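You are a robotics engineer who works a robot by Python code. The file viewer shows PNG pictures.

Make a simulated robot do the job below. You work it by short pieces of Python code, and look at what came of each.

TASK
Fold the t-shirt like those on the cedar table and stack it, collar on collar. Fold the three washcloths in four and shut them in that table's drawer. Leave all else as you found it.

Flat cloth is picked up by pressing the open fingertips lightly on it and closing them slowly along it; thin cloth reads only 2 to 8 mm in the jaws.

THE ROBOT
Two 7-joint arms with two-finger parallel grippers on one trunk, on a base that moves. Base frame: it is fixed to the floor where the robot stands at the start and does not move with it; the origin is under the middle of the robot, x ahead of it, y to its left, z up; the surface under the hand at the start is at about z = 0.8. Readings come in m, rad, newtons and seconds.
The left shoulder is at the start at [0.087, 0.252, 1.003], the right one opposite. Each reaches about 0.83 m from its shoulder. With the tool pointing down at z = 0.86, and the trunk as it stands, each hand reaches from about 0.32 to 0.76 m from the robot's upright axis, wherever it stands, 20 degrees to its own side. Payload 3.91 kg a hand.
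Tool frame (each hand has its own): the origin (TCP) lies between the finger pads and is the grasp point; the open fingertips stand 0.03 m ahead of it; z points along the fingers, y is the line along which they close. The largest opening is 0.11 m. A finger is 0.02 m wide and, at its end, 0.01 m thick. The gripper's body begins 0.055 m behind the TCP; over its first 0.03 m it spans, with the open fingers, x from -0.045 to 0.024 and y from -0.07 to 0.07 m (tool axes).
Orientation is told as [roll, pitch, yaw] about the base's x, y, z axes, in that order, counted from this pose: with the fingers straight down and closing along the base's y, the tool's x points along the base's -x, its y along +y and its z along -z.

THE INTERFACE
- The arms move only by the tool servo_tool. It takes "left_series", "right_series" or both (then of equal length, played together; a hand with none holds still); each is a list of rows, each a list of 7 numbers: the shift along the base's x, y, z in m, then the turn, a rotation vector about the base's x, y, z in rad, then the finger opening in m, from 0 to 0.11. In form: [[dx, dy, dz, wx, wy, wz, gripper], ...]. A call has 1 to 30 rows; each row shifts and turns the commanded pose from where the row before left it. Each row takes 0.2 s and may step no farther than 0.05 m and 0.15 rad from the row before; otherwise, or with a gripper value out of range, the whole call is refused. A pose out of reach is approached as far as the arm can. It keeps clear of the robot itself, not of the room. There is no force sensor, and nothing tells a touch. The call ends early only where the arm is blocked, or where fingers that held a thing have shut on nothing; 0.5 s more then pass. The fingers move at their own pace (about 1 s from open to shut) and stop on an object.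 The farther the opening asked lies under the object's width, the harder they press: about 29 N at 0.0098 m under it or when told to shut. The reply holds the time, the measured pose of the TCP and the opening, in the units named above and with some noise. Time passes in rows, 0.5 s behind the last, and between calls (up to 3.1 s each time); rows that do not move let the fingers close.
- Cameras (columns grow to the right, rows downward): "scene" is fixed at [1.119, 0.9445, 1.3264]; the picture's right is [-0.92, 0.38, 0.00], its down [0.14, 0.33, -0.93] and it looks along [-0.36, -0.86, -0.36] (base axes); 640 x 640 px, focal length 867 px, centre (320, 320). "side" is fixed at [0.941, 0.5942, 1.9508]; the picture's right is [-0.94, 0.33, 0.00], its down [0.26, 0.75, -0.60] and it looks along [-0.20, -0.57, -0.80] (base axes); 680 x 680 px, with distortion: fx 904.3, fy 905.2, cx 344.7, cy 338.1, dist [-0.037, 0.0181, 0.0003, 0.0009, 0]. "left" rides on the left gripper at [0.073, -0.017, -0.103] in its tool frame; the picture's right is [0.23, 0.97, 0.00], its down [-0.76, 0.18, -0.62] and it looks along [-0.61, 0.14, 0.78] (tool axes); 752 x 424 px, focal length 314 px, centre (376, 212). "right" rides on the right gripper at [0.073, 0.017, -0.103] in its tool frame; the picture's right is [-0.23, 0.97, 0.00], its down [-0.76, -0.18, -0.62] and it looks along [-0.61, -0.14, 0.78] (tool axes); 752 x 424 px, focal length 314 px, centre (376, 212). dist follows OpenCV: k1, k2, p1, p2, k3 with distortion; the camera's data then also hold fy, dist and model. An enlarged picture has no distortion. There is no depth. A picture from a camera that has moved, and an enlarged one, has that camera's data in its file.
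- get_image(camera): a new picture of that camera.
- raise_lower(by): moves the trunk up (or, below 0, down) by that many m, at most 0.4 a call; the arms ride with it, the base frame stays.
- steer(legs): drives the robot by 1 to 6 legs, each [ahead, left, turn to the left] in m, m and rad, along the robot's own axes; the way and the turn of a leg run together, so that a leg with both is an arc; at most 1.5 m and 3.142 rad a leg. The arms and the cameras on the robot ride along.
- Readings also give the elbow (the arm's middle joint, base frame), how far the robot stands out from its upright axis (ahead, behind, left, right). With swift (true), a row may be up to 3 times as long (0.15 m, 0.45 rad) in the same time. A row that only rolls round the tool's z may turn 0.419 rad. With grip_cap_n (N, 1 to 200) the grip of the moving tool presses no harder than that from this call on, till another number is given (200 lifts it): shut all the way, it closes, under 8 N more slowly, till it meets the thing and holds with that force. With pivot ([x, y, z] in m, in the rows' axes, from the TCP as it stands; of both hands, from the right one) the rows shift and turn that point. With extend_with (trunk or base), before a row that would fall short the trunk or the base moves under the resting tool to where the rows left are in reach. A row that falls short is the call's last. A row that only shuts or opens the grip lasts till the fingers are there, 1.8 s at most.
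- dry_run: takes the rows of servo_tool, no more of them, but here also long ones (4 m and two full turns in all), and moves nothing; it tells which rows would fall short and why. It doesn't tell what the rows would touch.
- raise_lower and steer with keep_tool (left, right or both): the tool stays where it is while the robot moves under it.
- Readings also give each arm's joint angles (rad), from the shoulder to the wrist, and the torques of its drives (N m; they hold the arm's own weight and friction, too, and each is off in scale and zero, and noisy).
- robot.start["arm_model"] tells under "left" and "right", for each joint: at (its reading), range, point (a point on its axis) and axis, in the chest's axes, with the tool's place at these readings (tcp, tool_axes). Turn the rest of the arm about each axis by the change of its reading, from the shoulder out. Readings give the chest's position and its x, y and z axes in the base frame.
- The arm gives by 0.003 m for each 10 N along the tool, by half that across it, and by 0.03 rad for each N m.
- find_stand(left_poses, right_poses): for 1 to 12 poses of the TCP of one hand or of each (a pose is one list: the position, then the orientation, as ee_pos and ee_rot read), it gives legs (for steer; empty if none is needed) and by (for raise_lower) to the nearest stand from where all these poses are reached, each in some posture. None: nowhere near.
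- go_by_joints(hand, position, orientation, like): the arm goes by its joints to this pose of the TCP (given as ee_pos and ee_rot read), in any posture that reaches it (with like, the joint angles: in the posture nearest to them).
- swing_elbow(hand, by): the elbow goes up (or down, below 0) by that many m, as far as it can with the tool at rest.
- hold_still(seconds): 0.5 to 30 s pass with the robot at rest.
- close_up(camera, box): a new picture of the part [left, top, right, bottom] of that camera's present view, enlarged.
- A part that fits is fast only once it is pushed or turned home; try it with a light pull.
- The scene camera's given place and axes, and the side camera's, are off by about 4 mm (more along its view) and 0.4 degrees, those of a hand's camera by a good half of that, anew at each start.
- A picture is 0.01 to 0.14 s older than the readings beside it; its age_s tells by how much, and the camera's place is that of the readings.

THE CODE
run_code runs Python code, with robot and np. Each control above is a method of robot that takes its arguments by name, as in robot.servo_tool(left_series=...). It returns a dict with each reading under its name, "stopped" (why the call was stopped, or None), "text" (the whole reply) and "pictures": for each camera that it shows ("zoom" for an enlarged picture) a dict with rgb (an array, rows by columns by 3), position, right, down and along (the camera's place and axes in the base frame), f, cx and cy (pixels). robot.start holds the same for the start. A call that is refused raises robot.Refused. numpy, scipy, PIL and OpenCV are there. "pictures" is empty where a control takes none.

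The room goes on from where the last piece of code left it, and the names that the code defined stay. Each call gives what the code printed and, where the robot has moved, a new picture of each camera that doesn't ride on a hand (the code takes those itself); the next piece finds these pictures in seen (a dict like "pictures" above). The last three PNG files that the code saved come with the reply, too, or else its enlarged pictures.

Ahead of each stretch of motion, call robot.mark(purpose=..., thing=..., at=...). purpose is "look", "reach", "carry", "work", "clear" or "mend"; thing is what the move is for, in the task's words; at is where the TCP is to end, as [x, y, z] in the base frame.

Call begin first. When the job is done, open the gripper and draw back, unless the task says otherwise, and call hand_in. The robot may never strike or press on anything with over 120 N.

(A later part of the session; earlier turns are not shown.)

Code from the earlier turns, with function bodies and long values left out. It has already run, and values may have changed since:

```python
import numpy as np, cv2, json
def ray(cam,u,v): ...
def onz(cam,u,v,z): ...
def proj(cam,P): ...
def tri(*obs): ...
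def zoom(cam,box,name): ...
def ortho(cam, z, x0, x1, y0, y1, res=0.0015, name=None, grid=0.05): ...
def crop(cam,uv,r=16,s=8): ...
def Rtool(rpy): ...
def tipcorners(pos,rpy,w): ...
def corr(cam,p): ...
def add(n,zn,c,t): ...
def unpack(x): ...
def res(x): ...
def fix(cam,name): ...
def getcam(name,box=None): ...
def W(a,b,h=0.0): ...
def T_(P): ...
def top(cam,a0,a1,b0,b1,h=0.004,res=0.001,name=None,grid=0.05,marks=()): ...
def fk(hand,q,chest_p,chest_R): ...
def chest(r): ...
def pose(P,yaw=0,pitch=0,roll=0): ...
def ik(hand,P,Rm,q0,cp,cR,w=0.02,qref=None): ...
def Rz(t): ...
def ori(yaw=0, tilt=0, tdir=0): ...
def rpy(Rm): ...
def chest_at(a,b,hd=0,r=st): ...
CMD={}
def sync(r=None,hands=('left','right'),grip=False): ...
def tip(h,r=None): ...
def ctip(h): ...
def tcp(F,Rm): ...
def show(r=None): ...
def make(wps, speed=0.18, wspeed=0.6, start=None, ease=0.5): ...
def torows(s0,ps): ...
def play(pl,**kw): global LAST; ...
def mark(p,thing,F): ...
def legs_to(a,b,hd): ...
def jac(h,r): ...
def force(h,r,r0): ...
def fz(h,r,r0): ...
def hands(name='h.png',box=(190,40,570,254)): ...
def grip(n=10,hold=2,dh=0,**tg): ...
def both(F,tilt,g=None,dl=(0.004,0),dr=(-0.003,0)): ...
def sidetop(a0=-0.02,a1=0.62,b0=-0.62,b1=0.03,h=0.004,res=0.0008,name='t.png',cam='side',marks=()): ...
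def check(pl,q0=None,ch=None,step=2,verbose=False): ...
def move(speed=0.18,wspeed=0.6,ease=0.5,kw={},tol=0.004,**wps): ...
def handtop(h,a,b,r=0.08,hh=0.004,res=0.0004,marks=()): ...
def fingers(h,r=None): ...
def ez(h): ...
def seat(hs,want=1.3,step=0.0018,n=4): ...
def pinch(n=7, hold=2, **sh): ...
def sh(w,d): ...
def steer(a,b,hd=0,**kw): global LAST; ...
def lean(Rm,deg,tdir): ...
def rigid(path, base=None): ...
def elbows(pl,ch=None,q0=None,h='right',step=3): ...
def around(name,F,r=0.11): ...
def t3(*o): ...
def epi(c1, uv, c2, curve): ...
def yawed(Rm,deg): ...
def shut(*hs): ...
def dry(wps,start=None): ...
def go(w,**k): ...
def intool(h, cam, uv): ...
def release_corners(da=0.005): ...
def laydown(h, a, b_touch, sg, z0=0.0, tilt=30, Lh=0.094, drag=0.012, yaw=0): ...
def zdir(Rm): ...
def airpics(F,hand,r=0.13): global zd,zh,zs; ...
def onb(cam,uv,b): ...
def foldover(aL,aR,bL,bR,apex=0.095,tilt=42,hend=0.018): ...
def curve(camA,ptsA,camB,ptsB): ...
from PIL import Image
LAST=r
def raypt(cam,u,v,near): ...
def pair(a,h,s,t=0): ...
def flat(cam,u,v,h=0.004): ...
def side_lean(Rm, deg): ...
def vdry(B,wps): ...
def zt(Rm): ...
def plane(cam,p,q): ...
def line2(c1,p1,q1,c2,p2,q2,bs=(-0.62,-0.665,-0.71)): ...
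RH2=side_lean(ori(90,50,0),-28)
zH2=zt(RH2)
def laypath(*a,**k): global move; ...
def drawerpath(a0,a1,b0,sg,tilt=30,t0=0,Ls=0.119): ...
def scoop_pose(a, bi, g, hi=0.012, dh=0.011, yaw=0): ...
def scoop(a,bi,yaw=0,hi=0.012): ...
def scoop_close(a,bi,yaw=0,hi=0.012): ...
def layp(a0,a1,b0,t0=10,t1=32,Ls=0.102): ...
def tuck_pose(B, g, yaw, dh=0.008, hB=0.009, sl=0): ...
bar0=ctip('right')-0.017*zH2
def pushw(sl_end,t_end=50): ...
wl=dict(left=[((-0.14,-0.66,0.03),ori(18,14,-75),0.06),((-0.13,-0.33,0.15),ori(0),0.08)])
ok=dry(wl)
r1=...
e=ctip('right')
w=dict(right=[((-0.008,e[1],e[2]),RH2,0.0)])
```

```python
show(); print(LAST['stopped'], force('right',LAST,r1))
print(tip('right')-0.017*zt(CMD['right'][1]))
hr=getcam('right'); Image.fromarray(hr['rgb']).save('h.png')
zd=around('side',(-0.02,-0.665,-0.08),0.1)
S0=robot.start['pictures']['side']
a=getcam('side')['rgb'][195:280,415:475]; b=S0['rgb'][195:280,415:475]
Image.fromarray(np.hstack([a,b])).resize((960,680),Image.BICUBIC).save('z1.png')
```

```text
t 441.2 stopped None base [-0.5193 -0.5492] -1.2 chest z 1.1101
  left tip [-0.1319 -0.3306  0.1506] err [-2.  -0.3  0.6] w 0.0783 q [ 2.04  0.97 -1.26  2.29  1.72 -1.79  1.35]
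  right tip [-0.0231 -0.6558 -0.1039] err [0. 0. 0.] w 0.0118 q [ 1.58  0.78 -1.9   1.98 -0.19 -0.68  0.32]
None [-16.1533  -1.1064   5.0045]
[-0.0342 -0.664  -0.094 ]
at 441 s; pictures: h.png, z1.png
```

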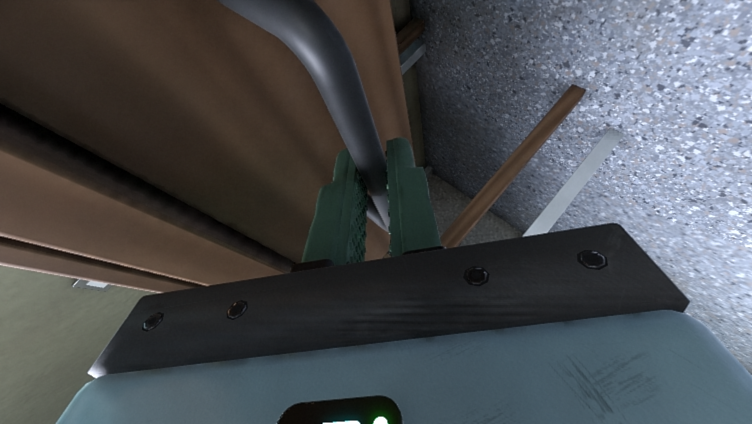

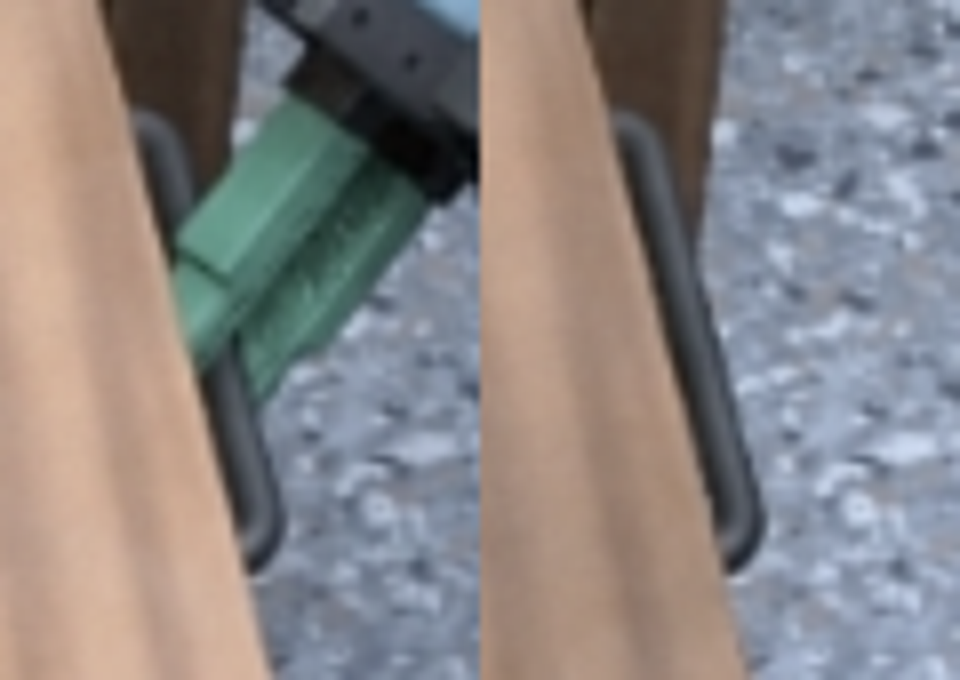

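```python
e=ctip('right'); Rn=CMD['right'][1]; zz=zt(Rn)
e1=e+[-0.010,0,0]
w2=dict(right=[(tuple(e1-0.045*zz),Rn,0.03),(tuple(e1-0.17*zz+[0,0.03,0.0]),side_lean(ori(90,38,0),-18),0.075)])
ok=dry(dict(right=[(tuple(e1),Rn,0.03)]+w2['right'])); print(np.round(elbows(make(w2,speed=0.12),step=4),3))
if ok:
    mark('clear','drawer handle',w2['right'][-1][0])
    P1=tcp(tuple(e1),Rn); P0=tcp(tuple(e+[-0.007,0,0]),Rn)
    robot_rows=[(P0,Rn,0.0),(P1,Rn,0.02),(P1,Rn,0.03),(P1,Rn,0.03)]
    try: play({'right':robot_rows})
    except RuntimeError as ex: print(ex)
    show()
    e2=ctip('right'); d=e2-e1
    move(right=[(tuple(np.array(F)+d),Rm,g) for F,Rm,g in w2['right']],speed=0.12,tol=0.03); show(); print(T_(LAST['right_elbow']))
```

```text
right hand would fall short: row 3 (row 3: joint 4 at its end (1 is at the shoulder); short by 0.019 m and 0.035 rad; the last pose is in reach with the trunk moved by 0.05 m; with extend_with the robot looks for a place from which the rows are in reach)
[[-0.243 -1.027  0.169]
 [-0.271 -1.064  0.197]
 [-0.262 -1.071  0.24 ]
 [-0.253 -1.067  0.253]]
at 441 s; pictures: scene, side
```

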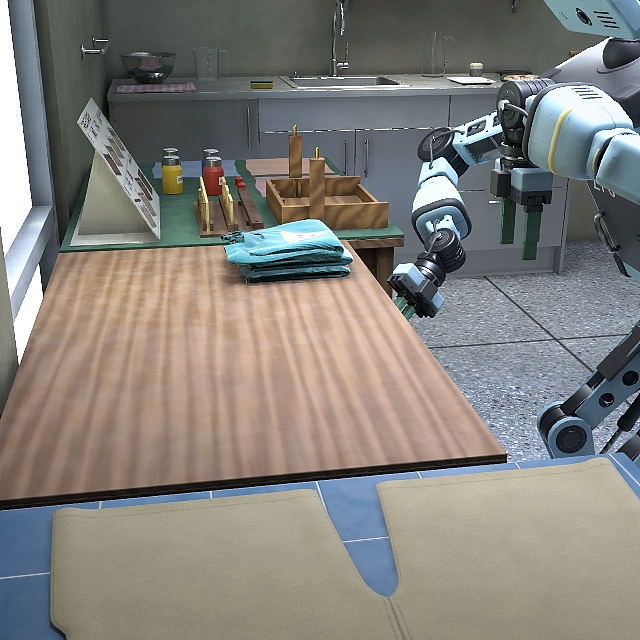

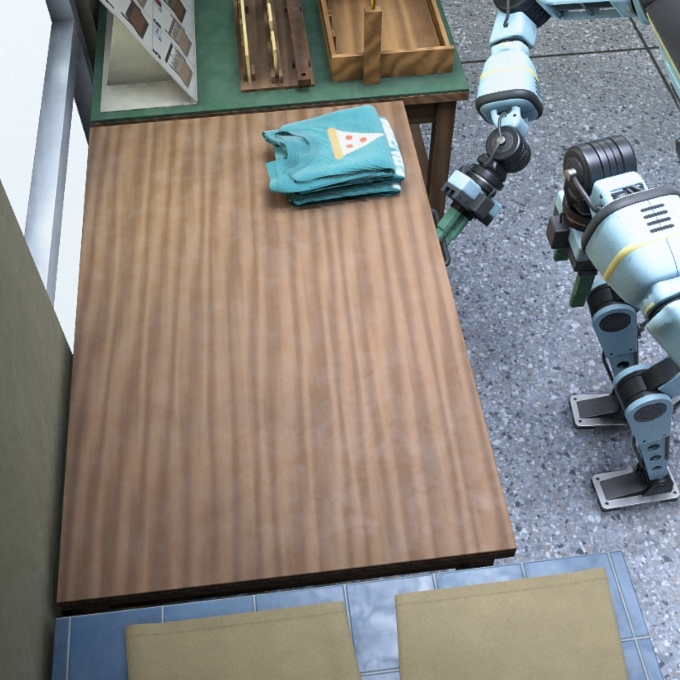

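```python
w2=dict(right=[(tuple(e1-0.045*zz),Rn,0.03),((-0.165,-0.695,-0.03),side_lean(ori(90,24,0),-14),0.075)])
ok=dry(dict(right=[(tuple(e1),Rn,0.03)]+w2['right'])); print(np.round(elbows(make(w2,speed=0.12),step=4),3))
if ok:
    mark('clear','drawer handle',w2['right'][-1][0])
    P1=tcp(tuple(e1),Rn); P0=tcp(tuple(e+[-0.007,0,0]),Rn)
    try: play({'right':[(P0,Rn,0.0),(P1,Rn,0.02),(P1,Rn,0.03),(P1,Rn,0.03)]})
    except RuntimeError as ex: print(ex)
    show()
    sync(hands=['right'])
    e2=ctip('right'); print(e2)
    w2['right'][0]=(tuple(e2-0.045*zz),Rn,0.03)
    move(**w2,speed=0.12,tol=0.03); show(); print(T_(LAST['right_elbow']))
```

```text
every row is in reach
[[-0.243 -1.027  0.169]
 [-0.261 -1.059  0.203]
 [-0.232 -1.046  0.24 ]
 [-0.226 -1.043  0.246]]
t 442.3 stopped None base [-0.519  -0.5491] -1.2 chest z 1.1101
  left tip [-0.1302 -0.33    0.1497] err [-0.1 -0.1 -0.3] w 0.0783 q [ 2.04  0.97 -1.26  2.29  1.72 -1.79  1.35]
  right tip [-0.0212 -0.6551 -0.1047] err [11.5 -1.6 -1. ] w 0.0296 q [ 1.57  0.78 -1.89  1.98 -0.21 -0.7   0.33]
[-0.0212 -0.6551 -0.1047]
right 10 rows; worst err 0.0134 margin 0.02 (j4) lowest elbow 0.17 end [ 1.9   0.86 -1.99  2.49  0.59 -1.18  0.21]
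!! clock: 444.6
left_ee_pos: [0.356, -0.1054, 0.9788]
left_ee_rot: [0.002, 0.002, -0.217]
left_width: 0.0783
left_joint angles: [2.039, 0.974, -1.264, 2.286, 1.726, -1.791, 1.347]
left_joint torques: [15.5, 1.04, 9.93, -0.22, 0.03, 0.06, 0.07]
left_elbow: [0.324, 0.1929, 1.0981]
right_ee_pos: [0.2413, -0.4613, 0.7912]
right_ee_rot: [-0.47, -0.237, 1.48]
right_width: 0.073
right_joint angles: [1.871, 0.89, -1.99, 2.51, 0.487, -1.166, 0.215]
right_joint torques: [10.5, 1.49, 5.69, 3.56, -0.37, 0.04, 0.02]
right_elbow: [0.099, -0.786, 1.0379]
right hand out of reach, approached as far as the arm can: row 9 (row 9: joint 4 at its end (1 is at the shoulder); short by 0.007 m and 0.017 rad)
right joints allow a turn about the tool's z of: [4.363, -3.665]
trunk travel left (down, up): [-0.364, 0.15]
robot x, y, heading: [-0.0709, -0.2353, -0.239]
stands out: [0.43, 0.3, 0.58, 0.57]
chest position: [-0.018, -0.2503, 1.1099]
chest axes: [[0.8437, -0.2044, -0.4964], [0.2356, 0.9719, 0.0001], [0.4824, -0.1171, 0.8681]]
Traceback (most recent call last):
  File "code183", line 12, in <module>
    move(**w2,speed=0.12,tol=0.03); show(); print(T_(LAST['right_elbow']))
    ~~~~^^^^^^^^^^^^^^^^^^^^^^^^^^
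  File "code22", line 18, in move
    return play(pl,**kw)
  File "code12", line 68, in play
    print('!!',r['text'][:1500]);sync(hands=list(pl));raise RuntimeError('move fell short')
                                                      ^^^^^^^^^^^^^^^^^^^^^^^^^^^^^^^^^^^^^
RuntimeError: move fell short
at 445 s; pictures: scene, side
```

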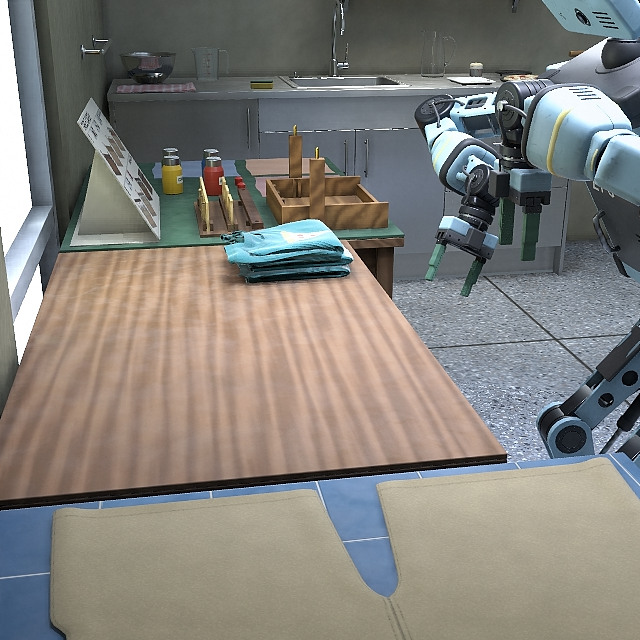

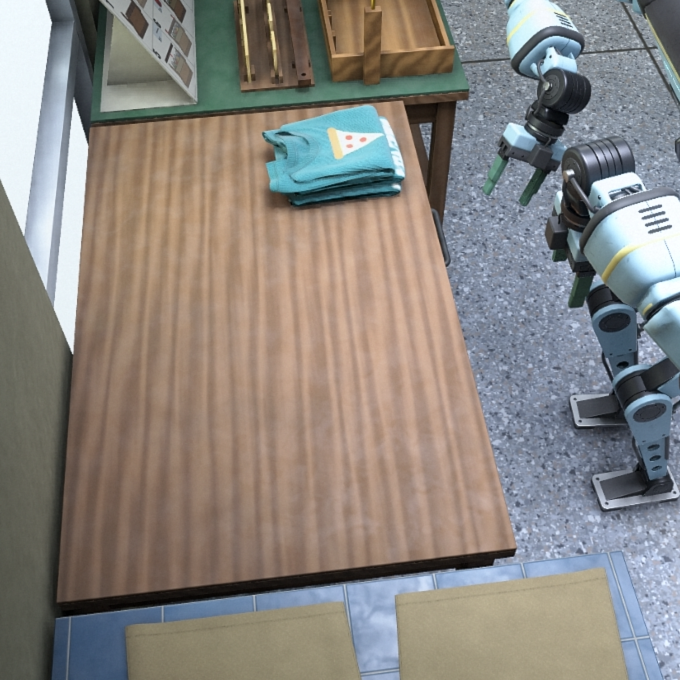

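```python
S0=robot.start['pictures']
n_side=getcam('side')['rgb']; n_scene=getcam('scene')['rgb']
a=n_side[195:280,415:475]; b=S0['side']['rgb'][195:280,415:475]
hcmp=np.array(Image.fromarray(np.hstack([a,b])).resize((640,453),Image.BICUBIC))
hr=getcam('right')['rgb']
Image.fromarray(np.hstack([hcmp[:424],hr])).save('z1.png')
def dif(x,y):
    x=x.astype(float); y=y.astype(float); x*=y.mean((0,1))/x.mean((0,1))
    return np.clip(np.abs(x-y).max(2)*3,0,255).astype(np.uint8)
Image.fromarray(np.hstack([np.pad(dif(n_scene,S0['scene']['rgb']),((0,40),(0,0))),dif(n_side,S0['side']['rgb'])])).save('z2.png')
zd=around('side',(0.16,-0.775,0.05),0.16); zs=around('scene',(0.16,-0.775,0.04),0.16)
Image.fromarray(np.hstack([zs['rgb'],zd['rgb'][20:660]])).save('z3.png')
```

```text
at 445 s; pictures: z1.png, z2.png, z3.png
```

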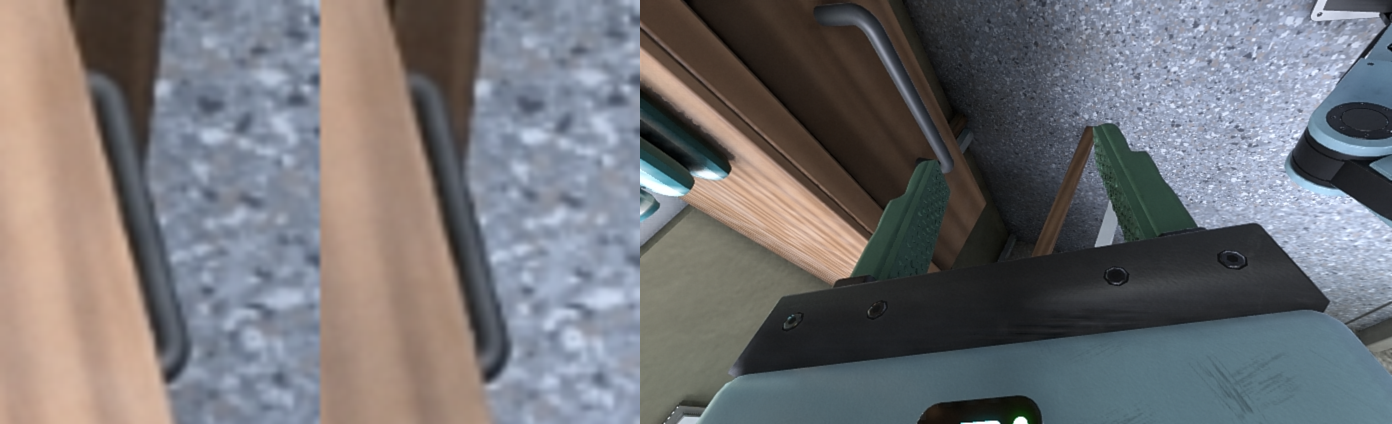

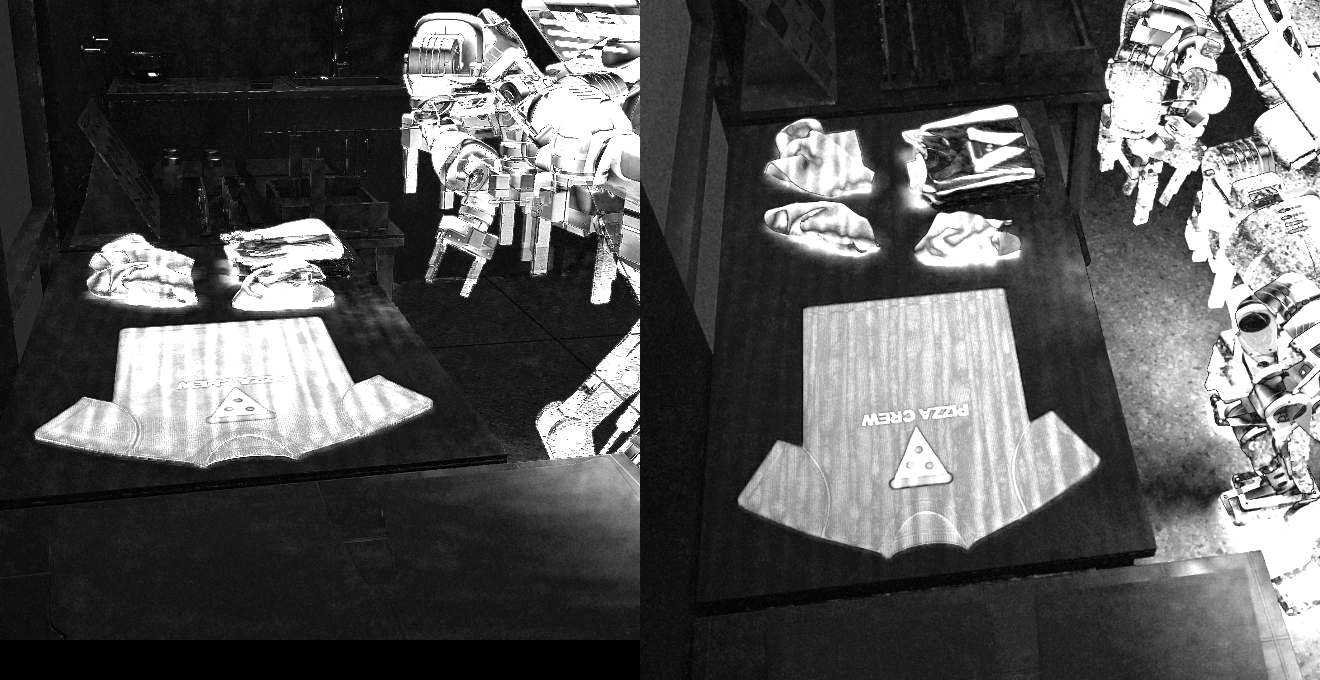

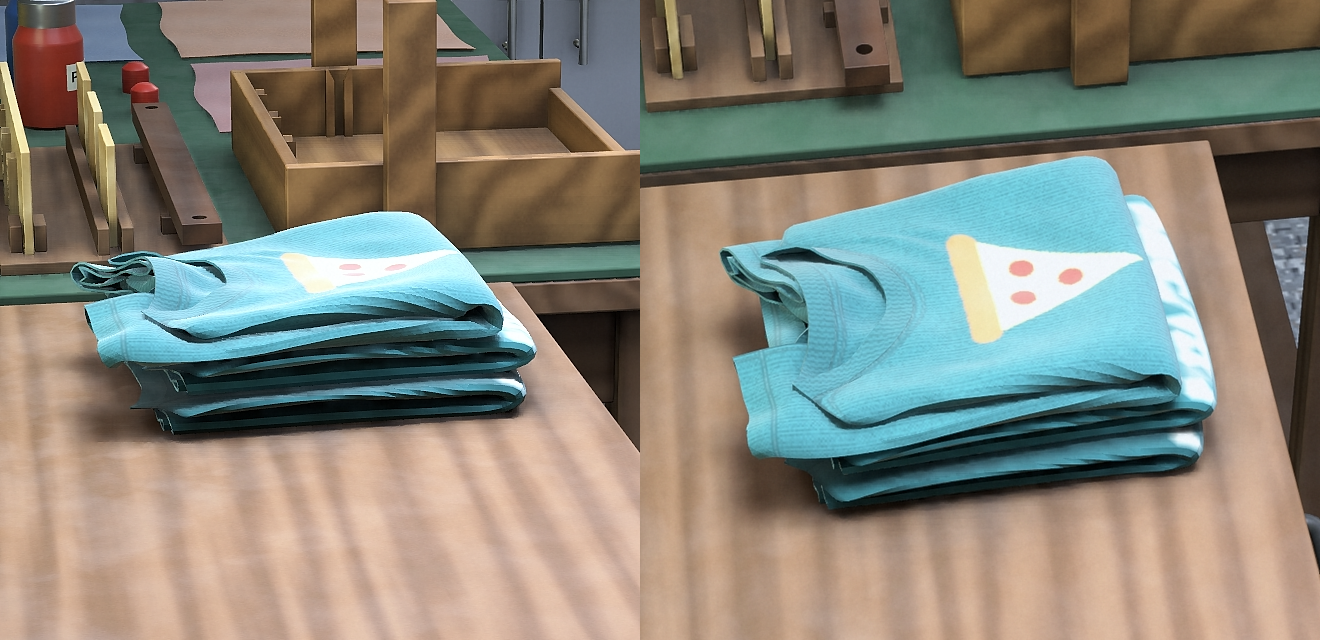

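Request:
hand_in()

```text
Handed in.
```

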